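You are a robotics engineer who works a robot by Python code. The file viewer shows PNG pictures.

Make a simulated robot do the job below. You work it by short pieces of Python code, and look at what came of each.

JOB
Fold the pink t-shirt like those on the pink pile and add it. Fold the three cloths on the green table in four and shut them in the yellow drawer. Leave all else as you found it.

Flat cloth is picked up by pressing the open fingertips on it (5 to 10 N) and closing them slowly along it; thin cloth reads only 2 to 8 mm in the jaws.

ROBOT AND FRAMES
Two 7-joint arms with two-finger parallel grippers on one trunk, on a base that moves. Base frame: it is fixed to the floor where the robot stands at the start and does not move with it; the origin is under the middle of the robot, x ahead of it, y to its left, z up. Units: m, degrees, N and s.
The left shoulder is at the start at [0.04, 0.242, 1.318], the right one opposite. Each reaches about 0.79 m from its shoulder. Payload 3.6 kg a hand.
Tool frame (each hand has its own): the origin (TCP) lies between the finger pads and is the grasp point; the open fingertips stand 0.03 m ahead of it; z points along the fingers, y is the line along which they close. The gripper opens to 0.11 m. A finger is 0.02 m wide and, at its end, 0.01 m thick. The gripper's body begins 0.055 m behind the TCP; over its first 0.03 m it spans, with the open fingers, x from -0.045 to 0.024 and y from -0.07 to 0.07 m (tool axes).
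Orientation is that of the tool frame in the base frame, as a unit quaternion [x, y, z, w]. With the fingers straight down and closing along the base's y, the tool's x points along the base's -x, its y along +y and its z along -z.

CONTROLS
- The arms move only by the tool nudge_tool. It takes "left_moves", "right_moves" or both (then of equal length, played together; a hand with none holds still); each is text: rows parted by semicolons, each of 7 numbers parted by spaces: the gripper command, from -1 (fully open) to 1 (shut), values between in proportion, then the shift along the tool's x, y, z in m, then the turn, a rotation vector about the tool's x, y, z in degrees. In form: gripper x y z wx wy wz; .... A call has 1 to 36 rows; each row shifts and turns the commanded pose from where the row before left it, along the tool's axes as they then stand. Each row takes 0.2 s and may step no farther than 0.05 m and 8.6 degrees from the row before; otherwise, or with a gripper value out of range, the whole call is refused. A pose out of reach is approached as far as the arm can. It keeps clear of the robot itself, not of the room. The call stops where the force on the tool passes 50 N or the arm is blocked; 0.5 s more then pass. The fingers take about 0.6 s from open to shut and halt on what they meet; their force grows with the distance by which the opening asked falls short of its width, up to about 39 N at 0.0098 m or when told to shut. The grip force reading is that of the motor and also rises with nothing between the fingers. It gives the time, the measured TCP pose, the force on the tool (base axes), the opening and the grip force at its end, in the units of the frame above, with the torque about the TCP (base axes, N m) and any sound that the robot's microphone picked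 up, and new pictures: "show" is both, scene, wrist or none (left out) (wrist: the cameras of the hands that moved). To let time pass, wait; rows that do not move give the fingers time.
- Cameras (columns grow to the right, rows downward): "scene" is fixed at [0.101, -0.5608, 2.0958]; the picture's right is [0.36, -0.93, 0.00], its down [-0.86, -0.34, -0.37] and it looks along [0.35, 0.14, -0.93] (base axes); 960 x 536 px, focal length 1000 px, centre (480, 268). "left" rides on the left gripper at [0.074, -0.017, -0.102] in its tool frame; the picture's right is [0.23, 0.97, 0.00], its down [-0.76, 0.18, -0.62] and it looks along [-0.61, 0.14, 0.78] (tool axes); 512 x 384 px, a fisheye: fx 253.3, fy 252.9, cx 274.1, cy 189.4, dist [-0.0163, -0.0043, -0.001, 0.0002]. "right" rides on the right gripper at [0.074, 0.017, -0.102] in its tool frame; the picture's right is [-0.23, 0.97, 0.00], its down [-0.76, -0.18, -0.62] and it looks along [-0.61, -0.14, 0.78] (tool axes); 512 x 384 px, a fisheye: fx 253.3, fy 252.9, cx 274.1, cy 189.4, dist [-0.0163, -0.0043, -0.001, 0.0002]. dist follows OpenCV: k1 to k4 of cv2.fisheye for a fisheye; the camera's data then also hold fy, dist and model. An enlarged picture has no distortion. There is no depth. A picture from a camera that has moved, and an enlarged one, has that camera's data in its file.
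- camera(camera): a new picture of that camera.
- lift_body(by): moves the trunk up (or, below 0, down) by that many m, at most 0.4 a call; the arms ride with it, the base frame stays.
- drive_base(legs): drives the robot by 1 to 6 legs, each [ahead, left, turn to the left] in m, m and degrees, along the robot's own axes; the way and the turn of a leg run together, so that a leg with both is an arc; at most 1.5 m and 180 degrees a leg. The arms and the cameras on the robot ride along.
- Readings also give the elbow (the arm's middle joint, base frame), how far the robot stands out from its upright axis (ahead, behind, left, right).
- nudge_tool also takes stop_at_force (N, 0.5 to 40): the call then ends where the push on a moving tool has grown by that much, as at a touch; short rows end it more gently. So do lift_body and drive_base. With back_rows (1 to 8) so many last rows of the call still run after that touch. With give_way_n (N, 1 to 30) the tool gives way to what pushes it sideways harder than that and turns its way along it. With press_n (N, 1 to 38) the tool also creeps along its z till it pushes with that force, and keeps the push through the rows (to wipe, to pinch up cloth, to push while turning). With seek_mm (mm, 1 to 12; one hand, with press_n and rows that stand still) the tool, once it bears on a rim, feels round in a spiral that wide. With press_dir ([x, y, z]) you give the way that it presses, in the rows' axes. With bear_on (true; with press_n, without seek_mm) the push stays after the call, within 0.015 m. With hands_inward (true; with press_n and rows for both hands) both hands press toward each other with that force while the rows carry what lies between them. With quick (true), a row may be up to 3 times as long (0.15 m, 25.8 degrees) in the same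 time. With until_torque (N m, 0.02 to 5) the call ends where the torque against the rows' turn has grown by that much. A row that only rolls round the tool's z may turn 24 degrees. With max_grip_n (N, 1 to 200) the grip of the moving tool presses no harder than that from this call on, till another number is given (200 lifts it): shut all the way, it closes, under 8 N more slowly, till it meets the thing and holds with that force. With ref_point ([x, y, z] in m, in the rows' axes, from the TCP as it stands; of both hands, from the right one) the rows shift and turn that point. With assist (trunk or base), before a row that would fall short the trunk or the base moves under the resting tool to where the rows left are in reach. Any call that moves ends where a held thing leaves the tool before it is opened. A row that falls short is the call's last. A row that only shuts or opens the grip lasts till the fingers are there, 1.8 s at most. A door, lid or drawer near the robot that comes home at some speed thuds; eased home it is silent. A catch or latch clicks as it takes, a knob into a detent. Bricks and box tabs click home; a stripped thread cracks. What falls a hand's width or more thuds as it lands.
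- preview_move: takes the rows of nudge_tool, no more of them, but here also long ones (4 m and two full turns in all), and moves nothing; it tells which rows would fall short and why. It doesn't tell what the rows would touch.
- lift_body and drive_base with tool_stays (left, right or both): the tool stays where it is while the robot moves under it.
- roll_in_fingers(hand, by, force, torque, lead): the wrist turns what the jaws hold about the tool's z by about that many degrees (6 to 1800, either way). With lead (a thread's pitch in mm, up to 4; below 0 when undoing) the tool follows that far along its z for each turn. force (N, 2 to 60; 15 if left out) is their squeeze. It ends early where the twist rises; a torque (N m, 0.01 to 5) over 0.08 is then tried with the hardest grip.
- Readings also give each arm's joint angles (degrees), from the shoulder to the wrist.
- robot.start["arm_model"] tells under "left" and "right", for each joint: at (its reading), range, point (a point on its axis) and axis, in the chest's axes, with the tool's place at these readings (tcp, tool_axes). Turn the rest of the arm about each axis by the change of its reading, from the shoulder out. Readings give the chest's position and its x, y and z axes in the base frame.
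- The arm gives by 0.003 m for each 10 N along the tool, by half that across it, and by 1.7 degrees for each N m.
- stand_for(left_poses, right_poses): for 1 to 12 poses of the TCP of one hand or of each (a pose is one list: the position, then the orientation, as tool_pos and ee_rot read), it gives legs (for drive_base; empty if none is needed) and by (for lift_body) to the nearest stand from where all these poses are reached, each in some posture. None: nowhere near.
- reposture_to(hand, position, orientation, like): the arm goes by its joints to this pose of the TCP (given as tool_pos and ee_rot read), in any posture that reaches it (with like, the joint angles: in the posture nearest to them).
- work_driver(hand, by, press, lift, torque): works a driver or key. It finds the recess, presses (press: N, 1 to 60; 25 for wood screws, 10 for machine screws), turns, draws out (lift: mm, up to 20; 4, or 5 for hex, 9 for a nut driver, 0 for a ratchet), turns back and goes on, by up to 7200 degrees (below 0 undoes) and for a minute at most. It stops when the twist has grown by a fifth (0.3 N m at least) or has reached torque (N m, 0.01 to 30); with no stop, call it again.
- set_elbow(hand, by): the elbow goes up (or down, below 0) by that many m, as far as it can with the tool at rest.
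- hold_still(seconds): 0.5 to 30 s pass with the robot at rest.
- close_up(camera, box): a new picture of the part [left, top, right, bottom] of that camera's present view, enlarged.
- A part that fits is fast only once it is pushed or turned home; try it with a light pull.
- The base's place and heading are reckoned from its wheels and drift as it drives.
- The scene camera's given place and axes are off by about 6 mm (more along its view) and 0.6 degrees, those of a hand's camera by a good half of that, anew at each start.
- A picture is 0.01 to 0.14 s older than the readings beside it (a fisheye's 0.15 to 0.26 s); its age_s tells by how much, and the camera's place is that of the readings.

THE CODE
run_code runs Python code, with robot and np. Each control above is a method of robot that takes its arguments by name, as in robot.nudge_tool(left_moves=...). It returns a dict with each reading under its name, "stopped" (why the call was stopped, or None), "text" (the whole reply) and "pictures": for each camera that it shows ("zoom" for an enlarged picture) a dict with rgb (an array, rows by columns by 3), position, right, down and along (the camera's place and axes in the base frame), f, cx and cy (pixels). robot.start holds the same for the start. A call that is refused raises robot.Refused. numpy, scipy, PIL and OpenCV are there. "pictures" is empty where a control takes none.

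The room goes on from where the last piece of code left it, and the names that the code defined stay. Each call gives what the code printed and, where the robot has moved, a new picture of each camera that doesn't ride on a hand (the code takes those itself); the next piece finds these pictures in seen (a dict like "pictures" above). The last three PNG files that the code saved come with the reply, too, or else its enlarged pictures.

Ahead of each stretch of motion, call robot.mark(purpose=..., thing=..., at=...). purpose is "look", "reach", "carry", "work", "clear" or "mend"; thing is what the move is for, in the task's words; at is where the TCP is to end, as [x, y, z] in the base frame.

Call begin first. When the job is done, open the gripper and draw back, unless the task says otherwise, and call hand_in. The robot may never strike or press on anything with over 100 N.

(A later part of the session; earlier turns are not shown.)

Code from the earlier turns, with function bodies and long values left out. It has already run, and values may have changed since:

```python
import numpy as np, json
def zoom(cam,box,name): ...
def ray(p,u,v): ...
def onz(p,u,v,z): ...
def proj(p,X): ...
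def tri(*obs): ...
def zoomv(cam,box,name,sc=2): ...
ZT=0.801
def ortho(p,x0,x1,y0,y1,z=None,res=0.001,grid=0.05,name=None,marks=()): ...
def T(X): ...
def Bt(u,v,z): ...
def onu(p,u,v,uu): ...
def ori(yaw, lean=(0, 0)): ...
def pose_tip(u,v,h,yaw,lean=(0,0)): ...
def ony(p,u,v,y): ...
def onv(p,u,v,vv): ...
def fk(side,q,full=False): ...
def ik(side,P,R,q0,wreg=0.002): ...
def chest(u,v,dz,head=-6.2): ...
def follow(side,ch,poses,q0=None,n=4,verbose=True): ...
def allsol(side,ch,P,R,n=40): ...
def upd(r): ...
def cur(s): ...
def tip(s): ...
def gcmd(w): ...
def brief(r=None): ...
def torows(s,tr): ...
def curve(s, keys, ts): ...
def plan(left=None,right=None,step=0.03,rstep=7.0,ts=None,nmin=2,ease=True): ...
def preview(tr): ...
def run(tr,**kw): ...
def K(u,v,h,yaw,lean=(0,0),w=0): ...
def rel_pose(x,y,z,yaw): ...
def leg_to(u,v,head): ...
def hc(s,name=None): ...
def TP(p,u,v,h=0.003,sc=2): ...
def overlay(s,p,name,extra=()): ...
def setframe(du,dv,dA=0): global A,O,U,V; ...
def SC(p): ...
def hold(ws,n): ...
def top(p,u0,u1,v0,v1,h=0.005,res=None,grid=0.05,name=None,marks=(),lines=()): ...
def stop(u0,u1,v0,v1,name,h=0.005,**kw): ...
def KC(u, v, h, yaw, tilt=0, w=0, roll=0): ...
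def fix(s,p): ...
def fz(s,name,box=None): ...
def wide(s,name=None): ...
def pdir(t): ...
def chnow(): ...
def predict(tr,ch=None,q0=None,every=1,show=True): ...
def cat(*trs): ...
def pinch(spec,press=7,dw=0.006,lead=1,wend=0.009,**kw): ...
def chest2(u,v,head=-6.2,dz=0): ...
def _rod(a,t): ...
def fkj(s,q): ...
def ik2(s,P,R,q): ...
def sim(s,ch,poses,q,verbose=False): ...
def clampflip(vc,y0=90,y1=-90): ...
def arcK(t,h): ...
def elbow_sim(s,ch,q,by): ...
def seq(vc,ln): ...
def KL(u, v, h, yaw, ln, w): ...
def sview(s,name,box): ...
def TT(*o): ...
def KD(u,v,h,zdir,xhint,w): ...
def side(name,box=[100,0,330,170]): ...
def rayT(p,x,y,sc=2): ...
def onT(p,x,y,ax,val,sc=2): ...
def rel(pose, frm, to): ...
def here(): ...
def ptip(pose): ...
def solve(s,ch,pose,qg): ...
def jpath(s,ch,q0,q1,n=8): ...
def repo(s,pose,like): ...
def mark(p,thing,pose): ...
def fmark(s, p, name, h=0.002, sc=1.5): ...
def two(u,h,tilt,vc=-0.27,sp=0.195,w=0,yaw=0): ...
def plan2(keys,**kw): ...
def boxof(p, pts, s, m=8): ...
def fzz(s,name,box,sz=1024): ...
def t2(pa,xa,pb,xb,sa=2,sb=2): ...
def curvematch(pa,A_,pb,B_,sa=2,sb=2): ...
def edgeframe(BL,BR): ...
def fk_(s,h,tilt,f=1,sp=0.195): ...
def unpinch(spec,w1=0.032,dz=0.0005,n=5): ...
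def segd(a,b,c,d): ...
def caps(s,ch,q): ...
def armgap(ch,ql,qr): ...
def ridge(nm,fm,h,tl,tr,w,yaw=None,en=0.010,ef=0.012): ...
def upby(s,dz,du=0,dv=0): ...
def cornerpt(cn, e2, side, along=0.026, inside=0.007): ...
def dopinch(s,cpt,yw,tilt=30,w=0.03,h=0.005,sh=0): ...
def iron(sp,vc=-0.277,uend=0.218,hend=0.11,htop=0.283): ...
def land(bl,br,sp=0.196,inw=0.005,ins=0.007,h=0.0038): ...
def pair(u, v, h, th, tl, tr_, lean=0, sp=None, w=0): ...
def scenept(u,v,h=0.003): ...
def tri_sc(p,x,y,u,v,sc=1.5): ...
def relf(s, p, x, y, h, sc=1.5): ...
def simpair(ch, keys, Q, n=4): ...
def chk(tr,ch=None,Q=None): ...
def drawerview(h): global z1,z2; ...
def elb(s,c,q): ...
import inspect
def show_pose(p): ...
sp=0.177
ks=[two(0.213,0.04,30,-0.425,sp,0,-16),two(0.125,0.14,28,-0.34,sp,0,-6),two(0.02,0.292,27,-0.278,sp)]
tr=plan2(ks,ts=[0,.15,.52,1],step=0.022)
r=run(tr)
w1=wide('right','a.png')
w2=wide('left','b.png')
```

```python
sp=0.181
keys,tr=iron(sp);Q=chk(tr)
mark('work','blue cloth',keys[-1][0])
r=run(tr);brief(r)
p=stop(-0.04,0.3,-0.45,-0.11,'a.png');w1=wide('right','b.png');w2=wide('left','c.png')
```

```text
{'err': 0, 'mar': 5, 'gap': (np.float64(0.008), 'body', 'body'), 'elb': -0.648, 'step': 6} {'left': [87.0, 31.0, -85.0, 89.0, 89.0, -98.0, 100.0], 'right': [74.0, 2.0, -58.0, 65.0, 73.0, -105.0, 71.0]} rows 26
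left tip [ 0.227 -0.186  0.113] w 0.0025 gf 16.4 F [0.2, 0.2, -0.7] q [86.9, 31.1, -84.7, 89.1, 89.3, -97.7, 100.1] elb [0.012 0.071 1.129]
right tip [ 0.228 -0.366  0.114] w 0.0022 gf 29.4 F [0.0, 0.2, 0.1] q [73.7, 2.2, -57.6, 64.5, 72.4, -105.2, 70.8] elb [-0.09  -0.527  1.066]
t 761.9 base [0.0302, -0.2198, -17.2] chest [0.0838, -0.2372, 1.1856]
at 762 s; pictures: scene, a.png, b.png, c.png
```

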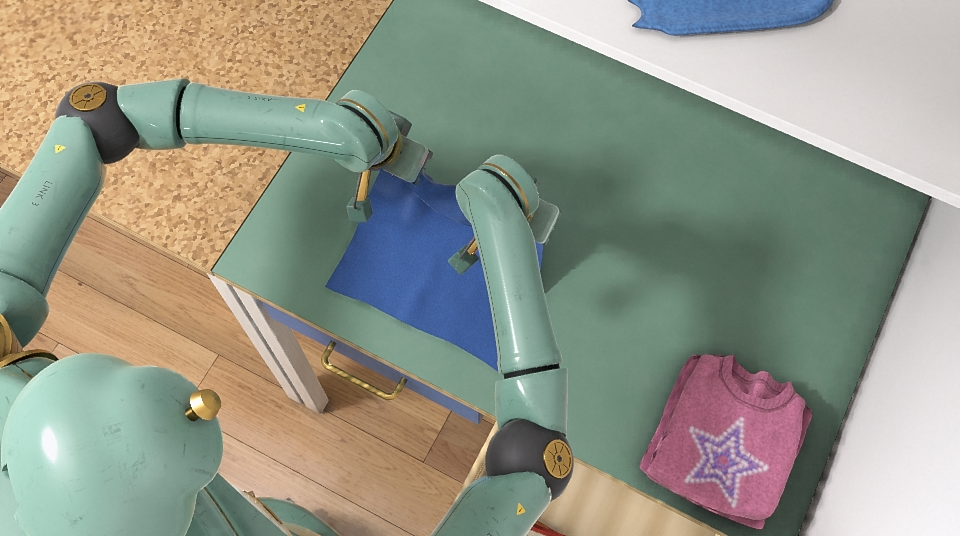

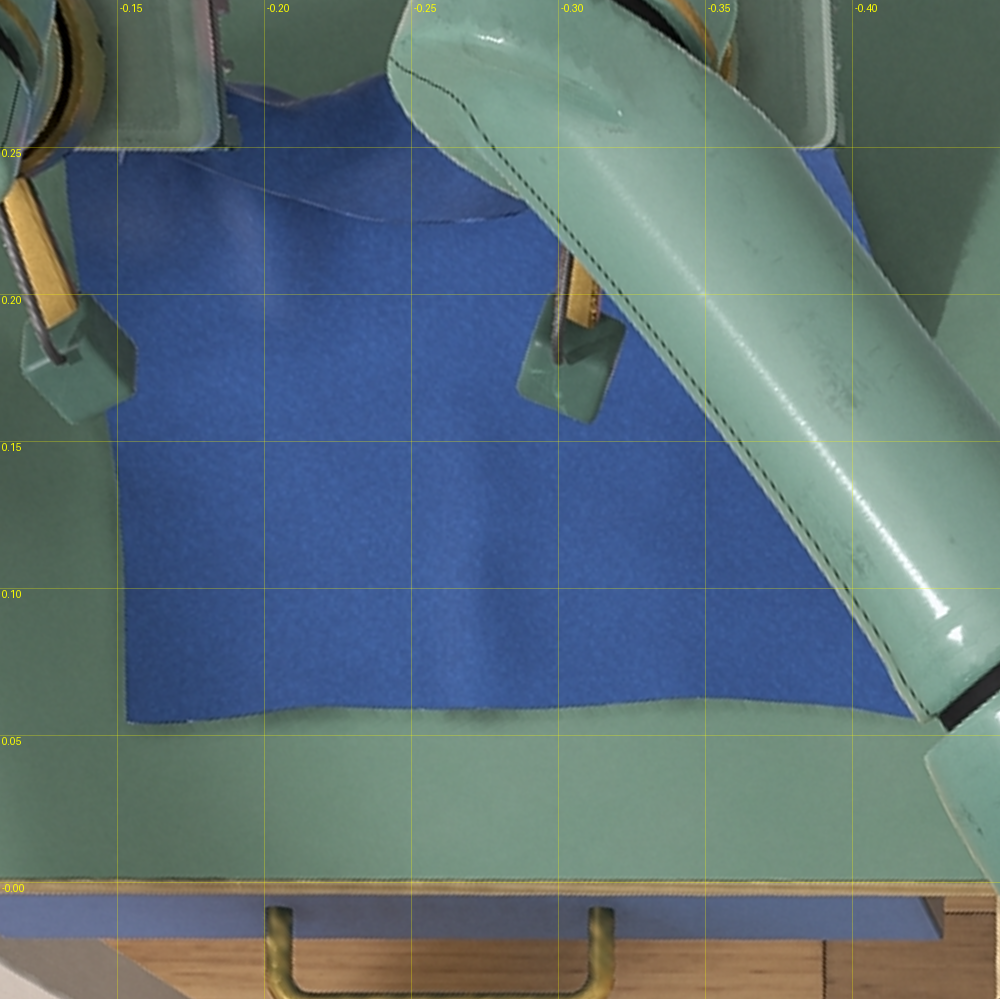

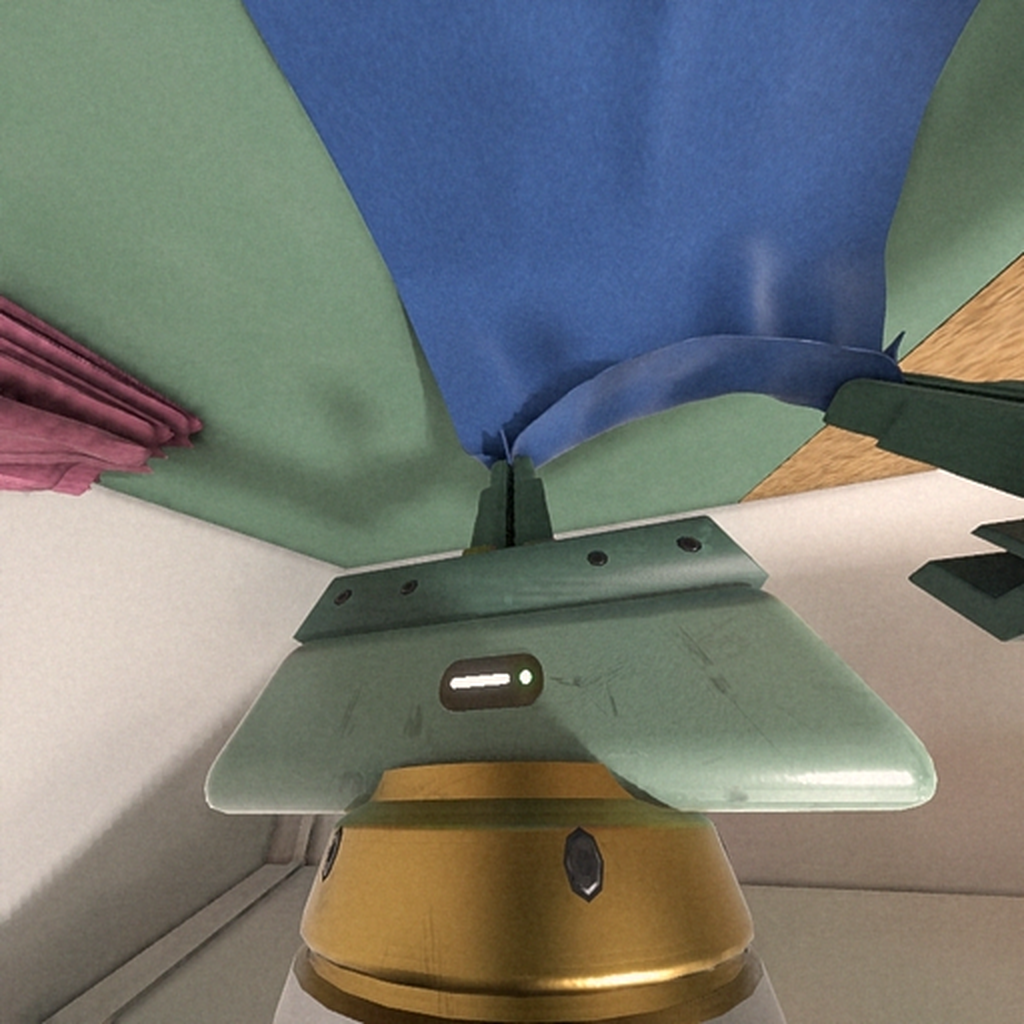

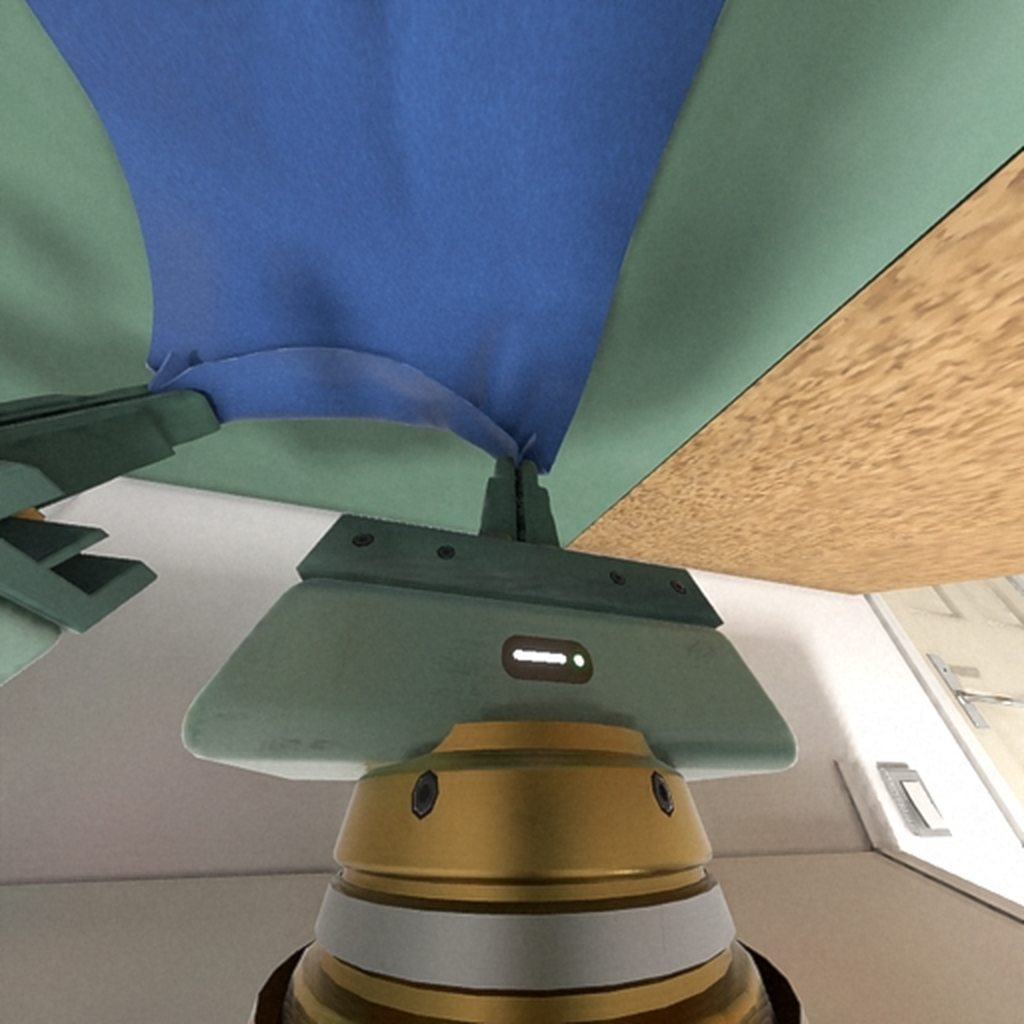

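```python
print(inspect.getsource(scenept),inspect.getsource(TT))
def scmatch(pa,A_,sa,uv):
    uv=np.array(uv,float);t=np.linspace(0,len(uv)-1,150);Bi=np.c_[np.interp(t,range(len(uv)),uv[:,0]),np.interp(t,range(len(uv)),uv[:,1])]
    for x in A_:
        rs=[tri_sc(pa,x[0],x[1],b[0],b[1],sa) for b in Bi];i=int(np.argmin([np.max(r[1]) for r in rs]));print(x,Bi[i].round(3),np.round(rs[i][0],3),rs[i][1])
hem=[(0.247,-0.168),(0.236,-0.2),(0.227,-0.23),(0.224,-0.255),(0.227,-0.285),(0.236,-0.31)]
print('hem L');scmatch(w2,[(450,392),(400,363),(350,349),(300,347)],2,hem)
print('hem R');scmatch(w1,[(820,340),(760,335),(700,337),(650,351)],2,hem)
crest=[(0.272,-0.187),(0.267,-0.21),(0.274,-0.24),(0.278,-0.27)]
print('crest');scmatch(w2,[(460,432),(420,420),(380,416)],2,crest);scmatch(w1,[(800,402),(760,394),(720,395)],2,crest)
```

```text
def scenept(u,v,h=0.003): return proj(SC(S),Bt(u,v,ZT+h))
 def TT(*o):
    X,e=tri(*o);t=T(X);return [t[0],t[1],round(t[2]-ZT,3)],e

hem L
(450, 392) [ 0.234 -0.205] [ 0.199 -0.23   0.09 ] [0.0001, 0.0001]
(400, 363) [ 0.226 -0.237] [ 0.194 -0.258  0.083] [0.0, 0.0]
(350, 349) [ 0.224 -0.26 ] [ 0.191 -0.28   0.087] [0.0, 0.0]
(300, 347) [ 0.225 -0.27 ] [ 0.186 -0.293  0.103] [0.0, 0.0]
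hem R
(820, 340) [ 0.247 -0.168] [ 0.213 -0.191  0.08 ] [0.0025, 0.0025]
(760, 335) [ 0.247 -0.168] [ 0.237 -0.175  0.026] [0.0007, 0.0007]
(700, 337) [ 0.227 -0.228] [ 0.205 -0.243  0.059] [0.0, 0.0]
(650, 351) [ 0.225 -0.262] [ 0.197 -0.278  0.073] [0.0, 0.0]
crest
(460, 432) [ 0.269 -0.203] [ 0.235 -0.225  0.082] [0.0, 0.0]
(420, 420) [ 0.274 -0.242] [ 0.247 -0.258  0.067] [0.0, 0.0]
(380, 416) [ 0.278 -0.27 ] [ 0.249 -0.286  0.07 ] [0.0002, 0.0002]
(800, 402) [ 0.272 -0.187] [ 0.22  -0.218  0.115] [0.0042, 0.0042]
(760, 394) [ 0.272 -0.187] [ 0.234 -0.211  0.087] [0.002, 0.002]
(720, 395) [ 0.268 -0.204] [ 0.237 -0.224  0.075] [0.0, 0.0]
at 762 s; pictures: none, as the robot has not moved
```

```python
vc=-0.287;sp=0.183
ks=[two(0.160,0.098,27,-0.282,sp),two(0.110,0.068,30,vc,sp),two(0.079,0.034,30,vc,sp)]
tr=plan2(ks,step=0.016);Q=chk(tr)
mark('work','blue cloth',two(0.074,0.004,30,vc,sp)[0])
r=run(tr);brief(r)
p=stop(-0.04,0.3,-0.45,-0.11,'a.png');w1=wide('right','b.png');w2=wide('left','c.png')
```

```text
{'err': 0, 'mar': 25, 'gap': (np.float64(0.011), 'body', 'body'), 'elb': -0.614, 'step': 7} {'left': [77.0, 34.0, -97.0, 119.0, 69.0, -106.0, 135.0], 'right': [53.0, 22.0, -65.0, 108.0, 59.0, -108.0, 92.0]} rows 12
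left tip [ 0.087 -0.195  0.039] w 0.0025 gf 16.2 F [0.1, 0.4, -0.2] q [76.5, 34.2, -96.2, 119.1, 69.3, -107.0, 134.5] elb [-0.008  0.09   1.077]
right tip [ 0.087 -0.378  0.039] w 0.0022 gf 29.1 F [0.2, 0.4, 0.5] q [52.0, 21.3, -64.6, 108.0, 59.3, -108.7, 91.8] elb [-0.182 -0.613  0.974]
t 764.7 base [0.0302, -0.2198, -17.2] chest [0.0837, -0.2372, 1.1856]
at 765 s; pictures: scene, a.png, b.png, c.png
```

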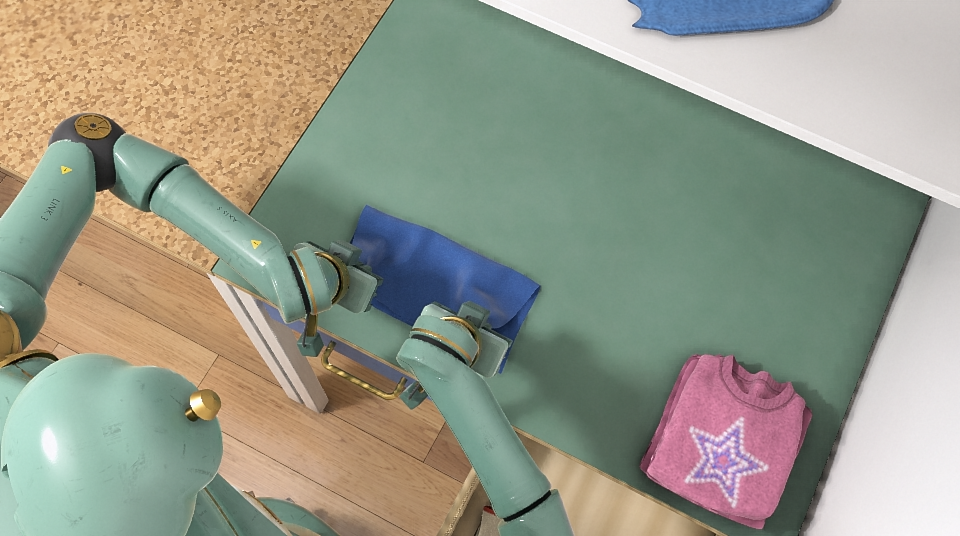

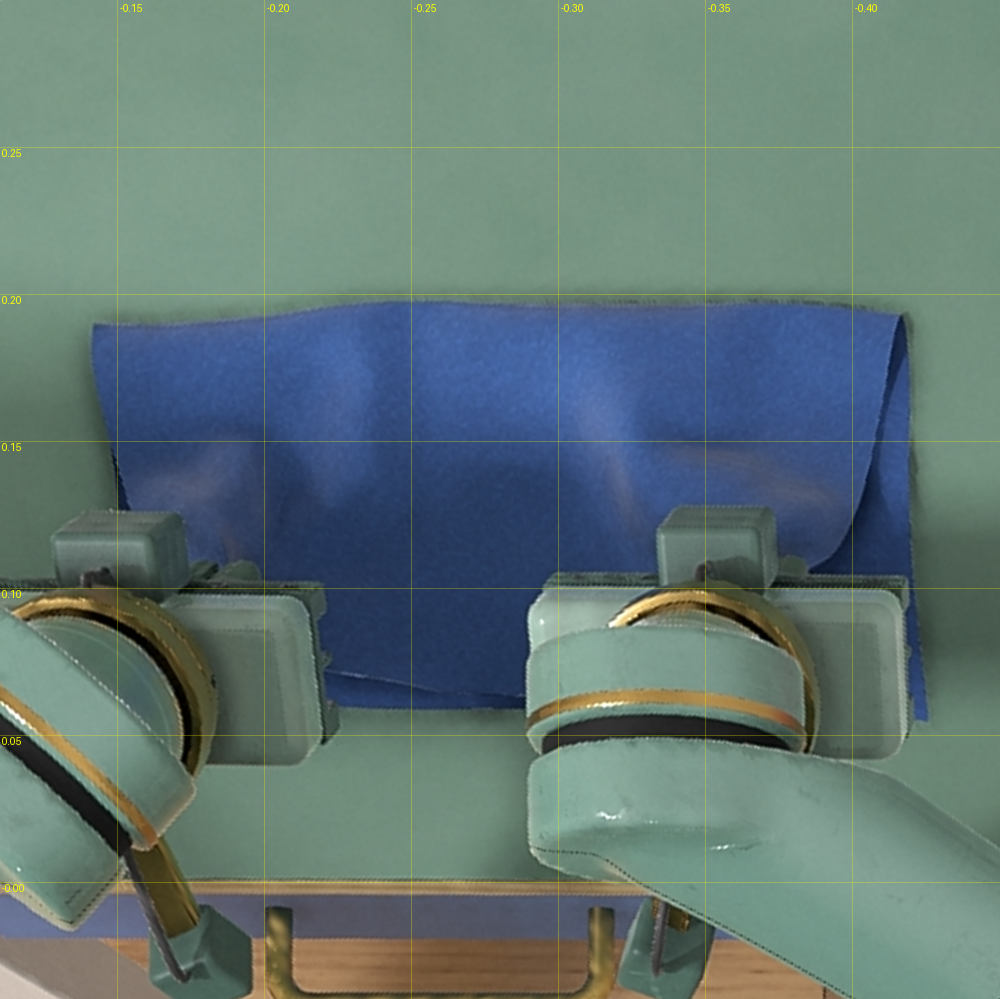

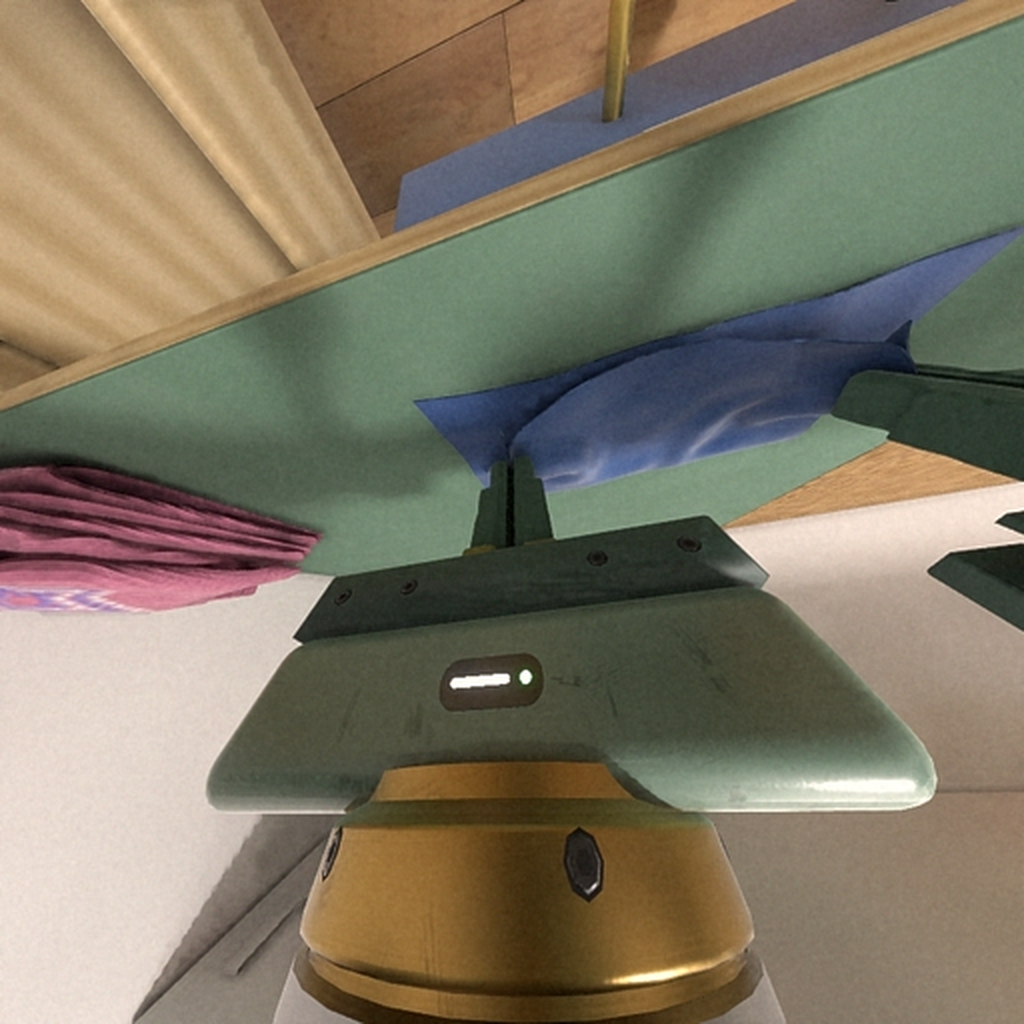

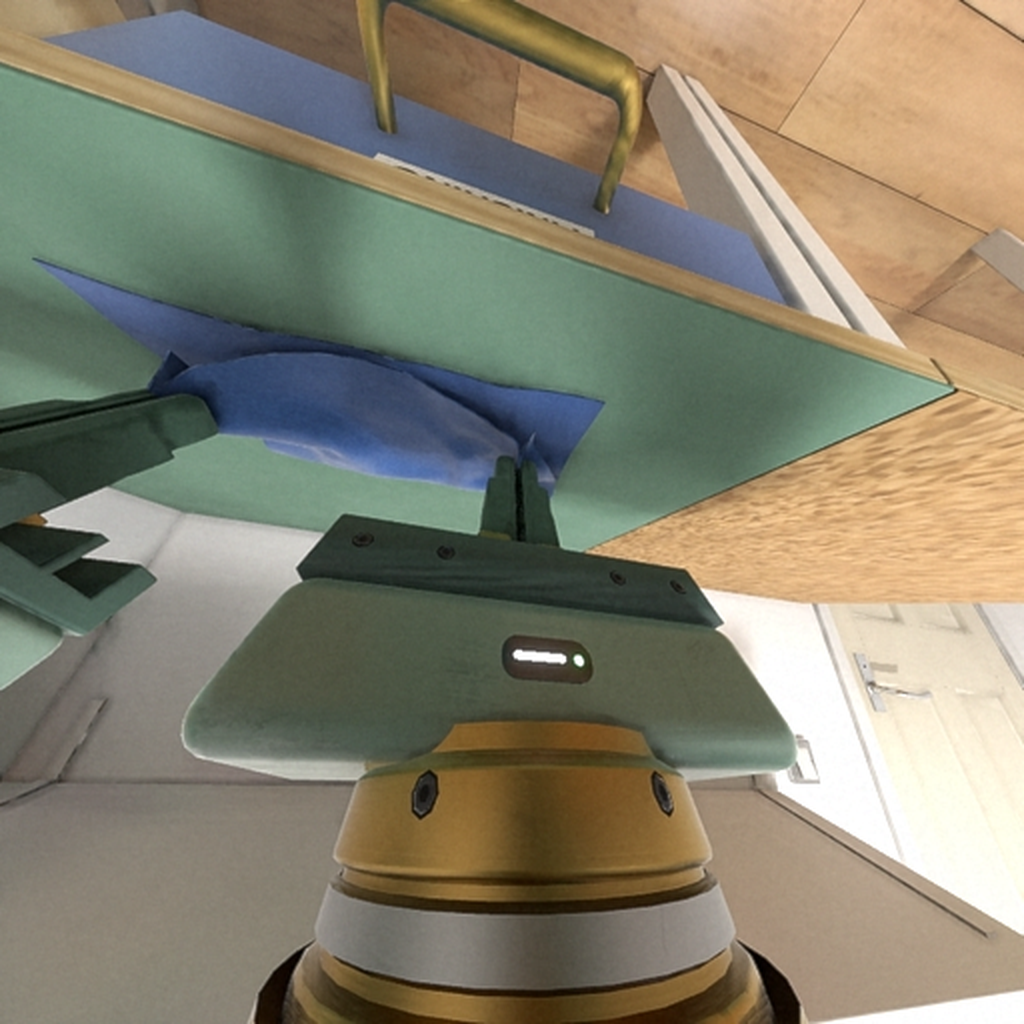

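```python
f=lambda p,x,y,h:T(onz(p,x/2,y/2,ZT+h))[:2].round(4).tolist()
print('R bottom',[f(w1,x,y,0.002) for x,y in [(414,401),(480,391),(560,372),(660,339),(760,312)]])
print('L bottom',[f(w2,x,y,0.002) for x,y in [(604,402),(540,392),(450,372),(350,345),(260,329)]])
hem=[(0.072,-0.222),(0.067,-0.25),(0.064,-0.27),(0.063,-0.288)]
scmatch(w2,[(400,370),(370,359),(330,352)],2,hem);scmatch(w1,[(740,337),(700,339),(670,346)],2,hem)
z1=fz('left','b.png');fmark('left',z1,'b.png');z2=fz('right','c.png');fmark('right',z2,'c.png')
```

```text
R bottom [[0.048, -0.423], [0.053, -0.386], [0.054, -0.341], [0.05, -0.292], [0.05, -0.248]]
L bottom [[0.052, -0.152], [0.057, -0.19], [0.058, -0.241], [0.057, -0.292], [0.061, -0.337]]
(400, 370) [ 0.064 -0.268] [ 0.064 -0.268  0.003] [0.0001, 0.0001]
(370, 359) [ 0.063 -0.285] [ 0.064 -0.285  0.001] [0.0, 0.0]
(330, 352) [ 0.063 -0.288] [ 0.056 -0.293  0.016] [0.0039, 0.0039]
(740, 337) [ 0.069 -0.24 ] [ 0.073 -0.236 -0.011] [0.0, 0.0]
(700, 339) [ 0.065 -0.261] [ 0.07  -0.257 -0.015] [0.0001, 0.0001]
(670, 346) [ 0.064 -0.279] [ 0.068 -0.275 -0.013] [0.0001, 0.0001]
at 765 s; pictures: b.png, c.png
```

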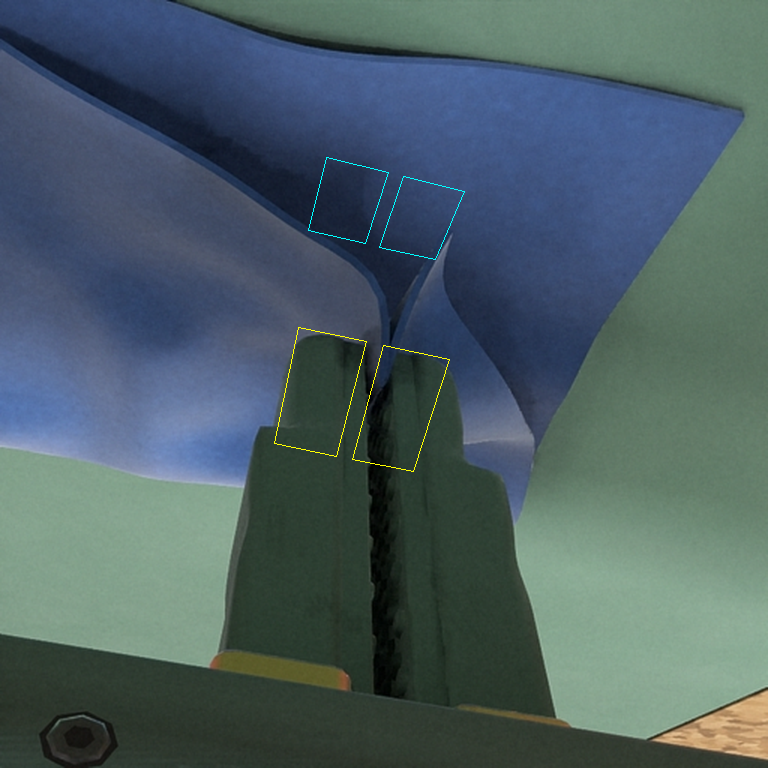

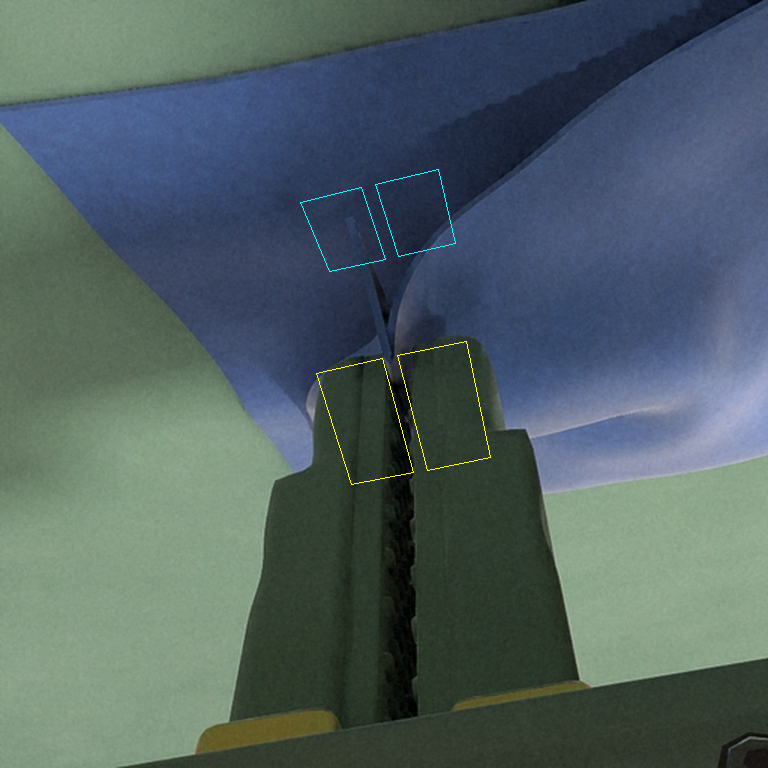

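```python
vc=-0.287
ks=[two(0.080,0.029,30,vc,0.194),two(0.0795,0.016,30,vc,0.188),two(0.079,0.005,30,vc,0.182)]
tr=plan2(ks,step=0.006);Q=chk(tr)
mark('work','blue cloth',ks[-1][0])
r=run(tr);brief(r)
z1=fz('left','b.png');z2=fz('right','c.png');p=stop(0.0,0.25,-0.45,-0.11,'a.png')
```

```text
{'err': 0, 'mar': 25, 'gap': (np.float64(0.012), 'body', 'body'), 'elb': -0.617, 'step': 1} {'left': [73.0, 33.0, -98.0, 116.0, 64.0, -103.0, 133.0], 'right': [50.0, 21.0, -67.0, 105.0, 53.0, -102.0, 89.0]} rows 7
left tip [ 0.088 -0.196  0.01 ] w 0.0025 gf 16.7 F [-0.2, 0.5, 0.0] q [73.1, 33.4, -97.1, 115.7, 63.7, -103.3, 132.9] elb [-0.014  0.087  1.061]
right tip [ 0.088 -0.378  0.01 ] w 0.0022 gf 29.3 F [0.5, 0.5, 0.5] q [49.8, 21.3, -66.4, 105.0, 53.1, -102.5, 89.1] elb [-0.19  -0.611  0.965]
t 766.4 base [0.0302, -0.2198, -17.2] chest [0.0837, -0.2372, 1.1856]
at 766 s; pictures: scene, b.png, c.png, a.png
```

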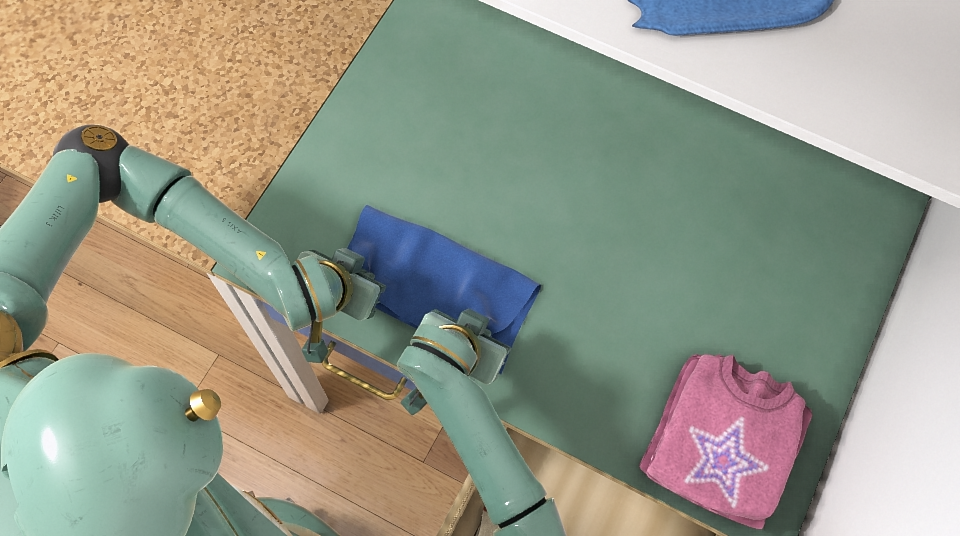

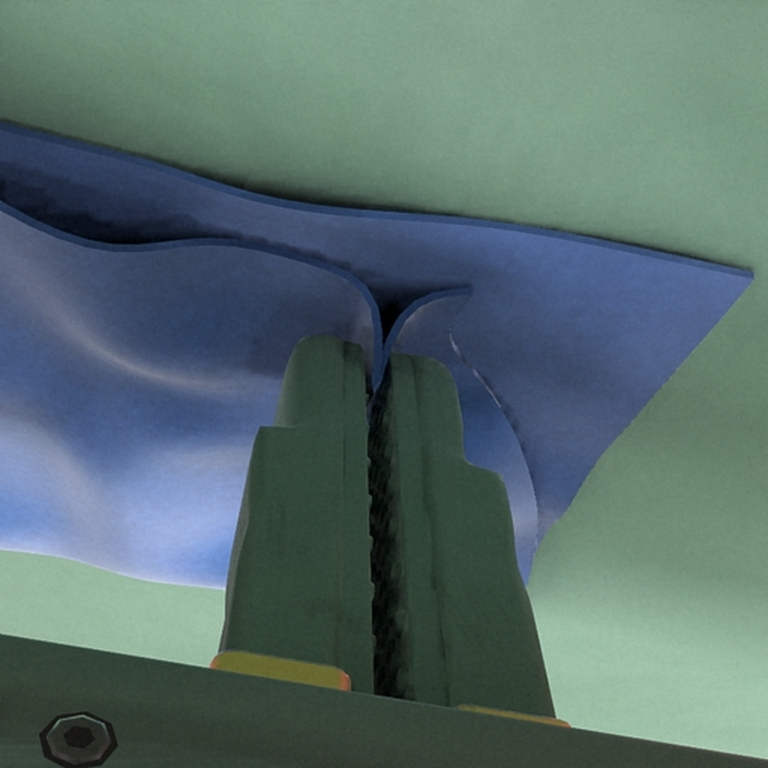

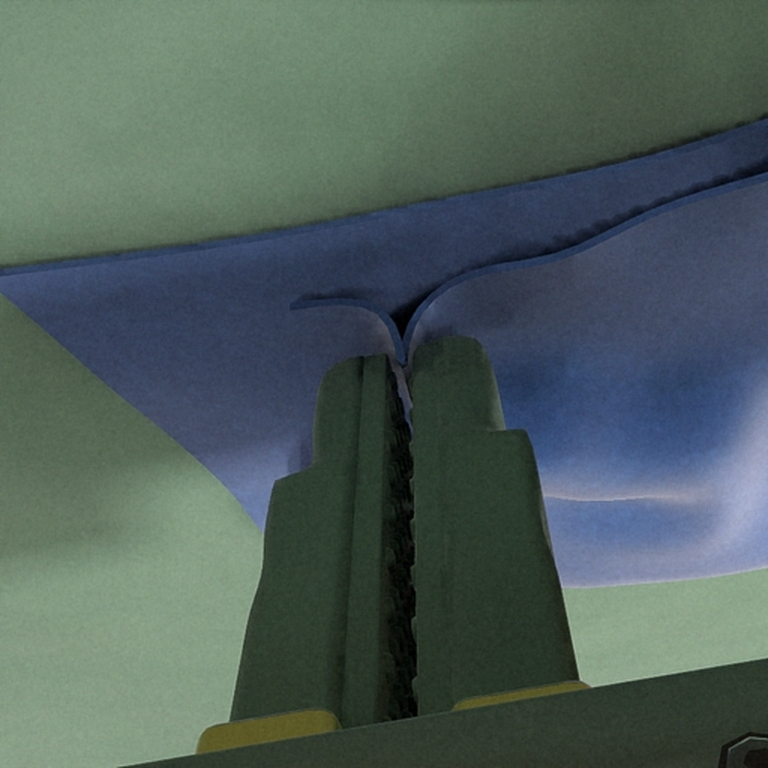

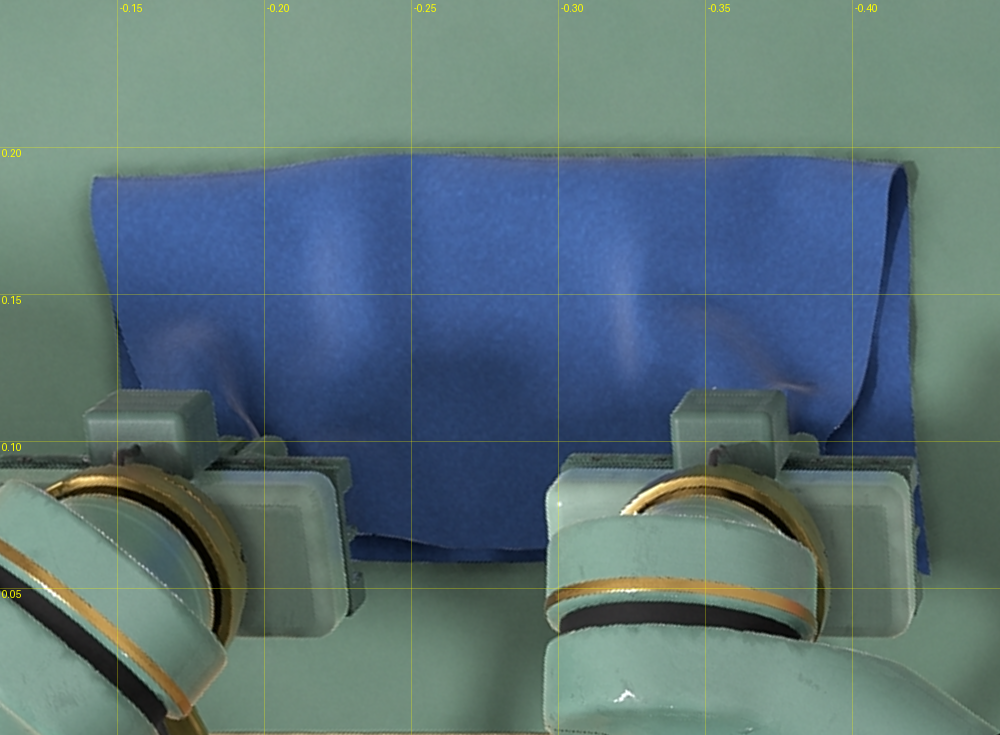

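```python
tr=unpinch({'left':1,'right':-1},w1=0.039,dz=0.0015,n=6)
mark('clear','blue cloth',tr['left'][-1])
r=run(tr);brief(r)
z1=fz('left','b.png');z2=fz('right','c.png');p=stop(0.0,0.25,-0.45,-0.11,'a.png')
```

```text
left tip [ 0.087 -0.179  0.009] w 0.0392 gf 0.0 F [0.0, -0.7, 1.1] q [72.6, 36.8, -97.3, 117.8, 62.0, -101.6, 131.5] elb [-0.02   0.105  1.063]
right tip [ 0.088 -0.396  0.009] w 0.0392 gf 0.0 F [0.1, 0.3, 0.7] q [49.4, 24.3, -65.6, 106.1, 52.9, -99.8, 87.0] elb [-0.199 -0.626  0.968]
t 767.9 base [0.0302, -0.2199, -17.2] chest [0.0835, -0.2372, 1.1856]
at 768 s; pictures: scene, b.png, c.png, a.png
```

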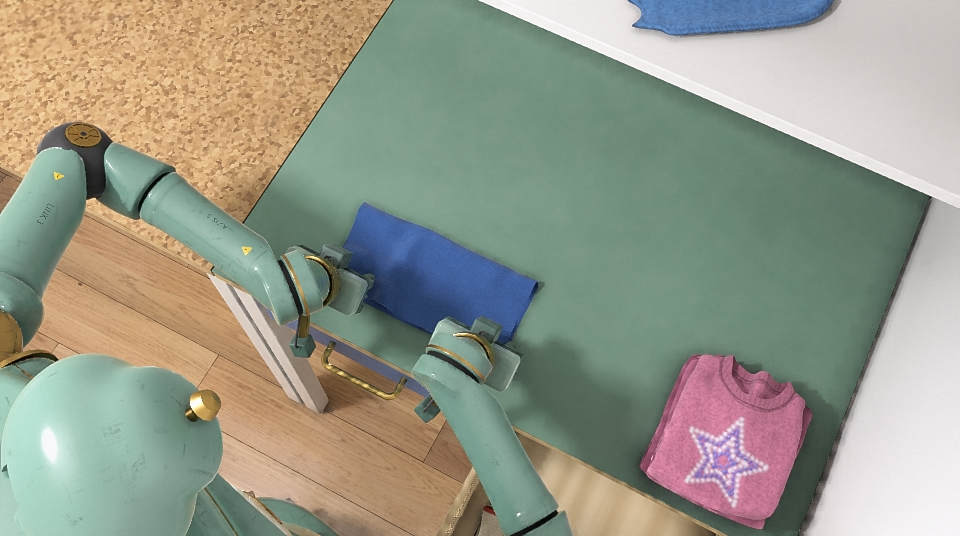

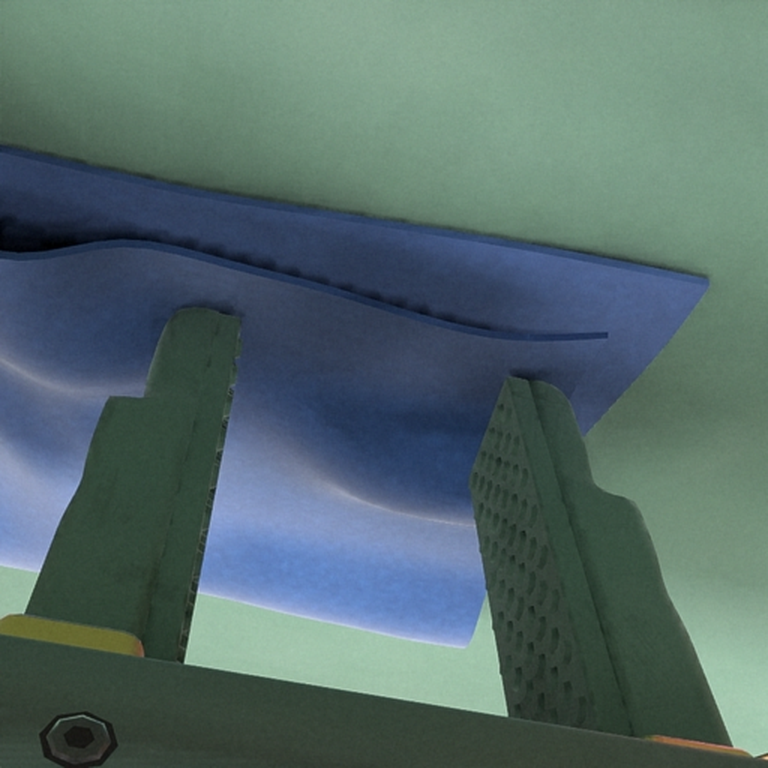

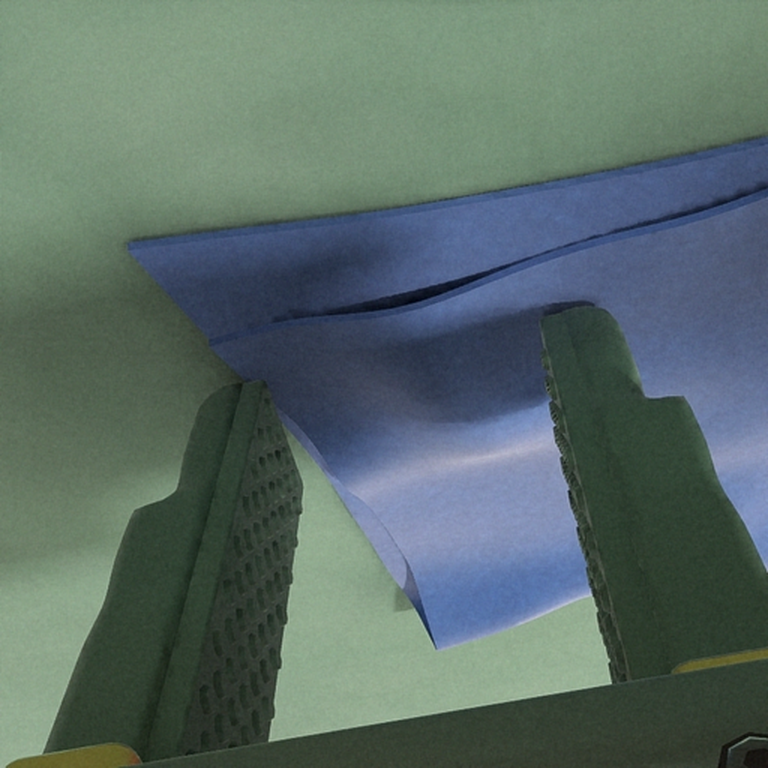

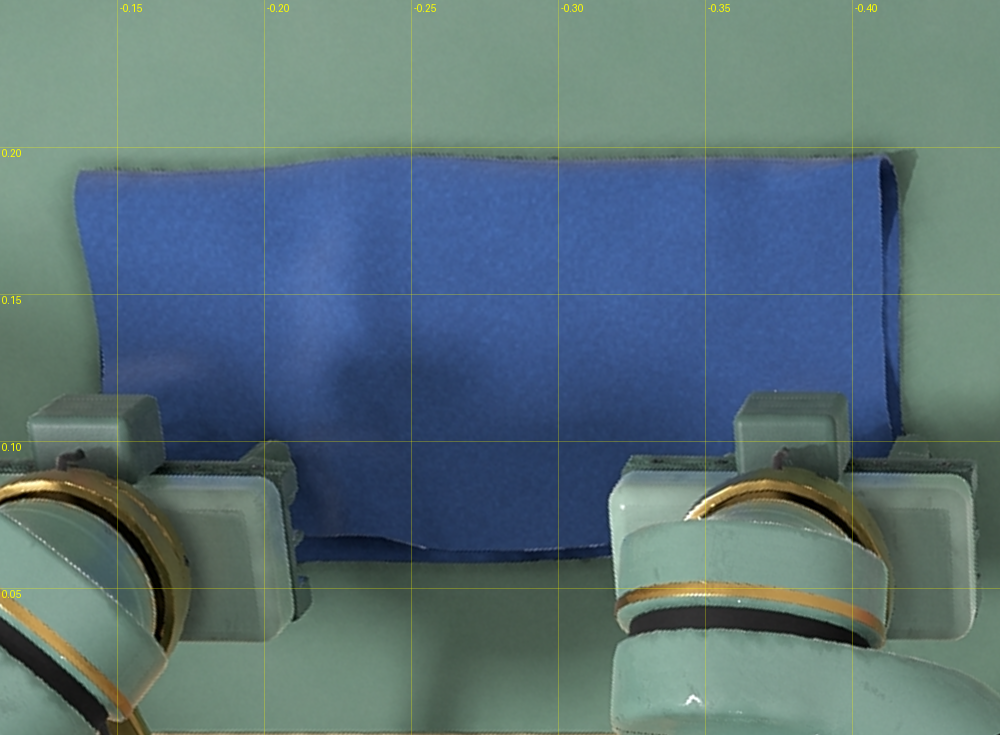

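```python
f=lambda p,x,y,h:T(onz(p,x/1.5,y/1.5,ZT+h))[:2].round(4).tolist()
print('L',f(z1,708,283,0.002),f(z1,607,336,0.005),'R',f(z2,128,246,0.002),f(z2,210,343,0.004))
vmH=-0.284;vmF=-0.279
yr=np.degrees(np.arctan2(vmF-vmH,0.173-0.064));print(yr)
kL=[upby('left',0.022),KC(0.135,-0.175,0.06,-45,20,0.042),KC(0.185,-0.225,0.065,-120,7,0.046),KC(0.176,vmF,0.035,-175+yr,0,0.049),KC(0.173,vmF,0.02,-180+yr,0,0.049)]
kR=[upby('right',0.02),KC(0.07,-0.385,0.04,0,29,0.042),KC(0.058,-0.34,0.04,0,28,0.046),KC(0.063,vmH-0.004,0.024,yr,27,0.05),KC(0.064,vmH,0.016,yr,27,0.05)]
tr=plan(left=kL,right=kR,ts=[0,.07,.3,.63,.92,1],step=0.025,rstep=8.0);Q=chk(tr)
```

```text
L [0.052, -0.141] [0.063, -0.15] R [0.047, -0.421] [0.066, -0.419]
2.62640563829072
{'err': 0, 'mar': 23, 'gap': (np.float64(0.049), 'body', 'body'), 'elb': -0.627, 'step': 14} {'left': [81.0, 10.0, -86.0, 60.0, 104.0, -98.0, -86.0], 'right': [52.0, 7.0, -70.0, 99.0, 58.0, -112.0, 97.0]} rows 25
at 768 s; pictures: none, as the robot has not moved
```

```python
vmH=-0.282;vmF=-0.278;yr=2.0
kL=[upby('left',0.022),KC(0.135,-0.175,0.06,-45,20,0.042),KC(0.185,-0.225,0.065,-120,7,0.046),KC(0.176,vmF,0.035,-175+yr,0,0.049),KC(0.172,vmF,0.022,-180+yr,0,0.049)]
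kR=[upby('right',0.02),KC(0.07,-0.385,0.04,0,29,0.042),KC(0.058,-0.34,0.04,0,28,0.046),KC(0.062,vmH-0.004,0.024,yr,27,0.05),KC(0.062,vmH,0.016,yr,27,0.05)]
tr=plan(left=kL,right=kR,ts=[0,.07,.3,.63,.92,1],step=0.025,rstep=8.0);Q=chk(tr)
mark('reach','blue cloth',kL[-1])
r=run(tr);brief(r)
z1=fz('left','b.png');fmark('left',z1,'b.png',h=0.004);z2=fz('right','c.png');fmark('right',z2,'c.png');p=stop(0.0,0.25,-0.45,-0.11,'a.png')
```

```text
{'err': 0, 'mar': 23, 'gap': (np.float64(0.049), 'body', 'body'), 'elb': -0.627, 'step': 14} {'left': [81.0, 10.0, -86.0, 60.0, 105.0, -99.0, -86.0], 'right': [52.0, 7.0, -70.0, 99.0, 57.0, -113.0, 98.0]} rows 25
left tip [ 0.172 -0.278  0.022] w 0.0482 gf 0.1 F [0.3, 0.5, -0.3] q [80.4, 10.2, -85.2, 60.4, 104.2, -99.3, -86.0] elb [ 0.011 -0.041  1.088]
right tip [ 0.071 -0.282  0.02 ] w 0.0512 gf 0.0 F [0.1, 0.2, 0.5] q [52.0, 6.6, -70.6, 98.9, 57.3, -113.7, 98.4] elb [-0.16  -0.536  0.963]
t 773.5 base [0.0302, -0.2198, -17.2] chest [0.0838, -0.2371, 1.186]
at 774 s; pictures: scene, b.png, c.png, a.png
```

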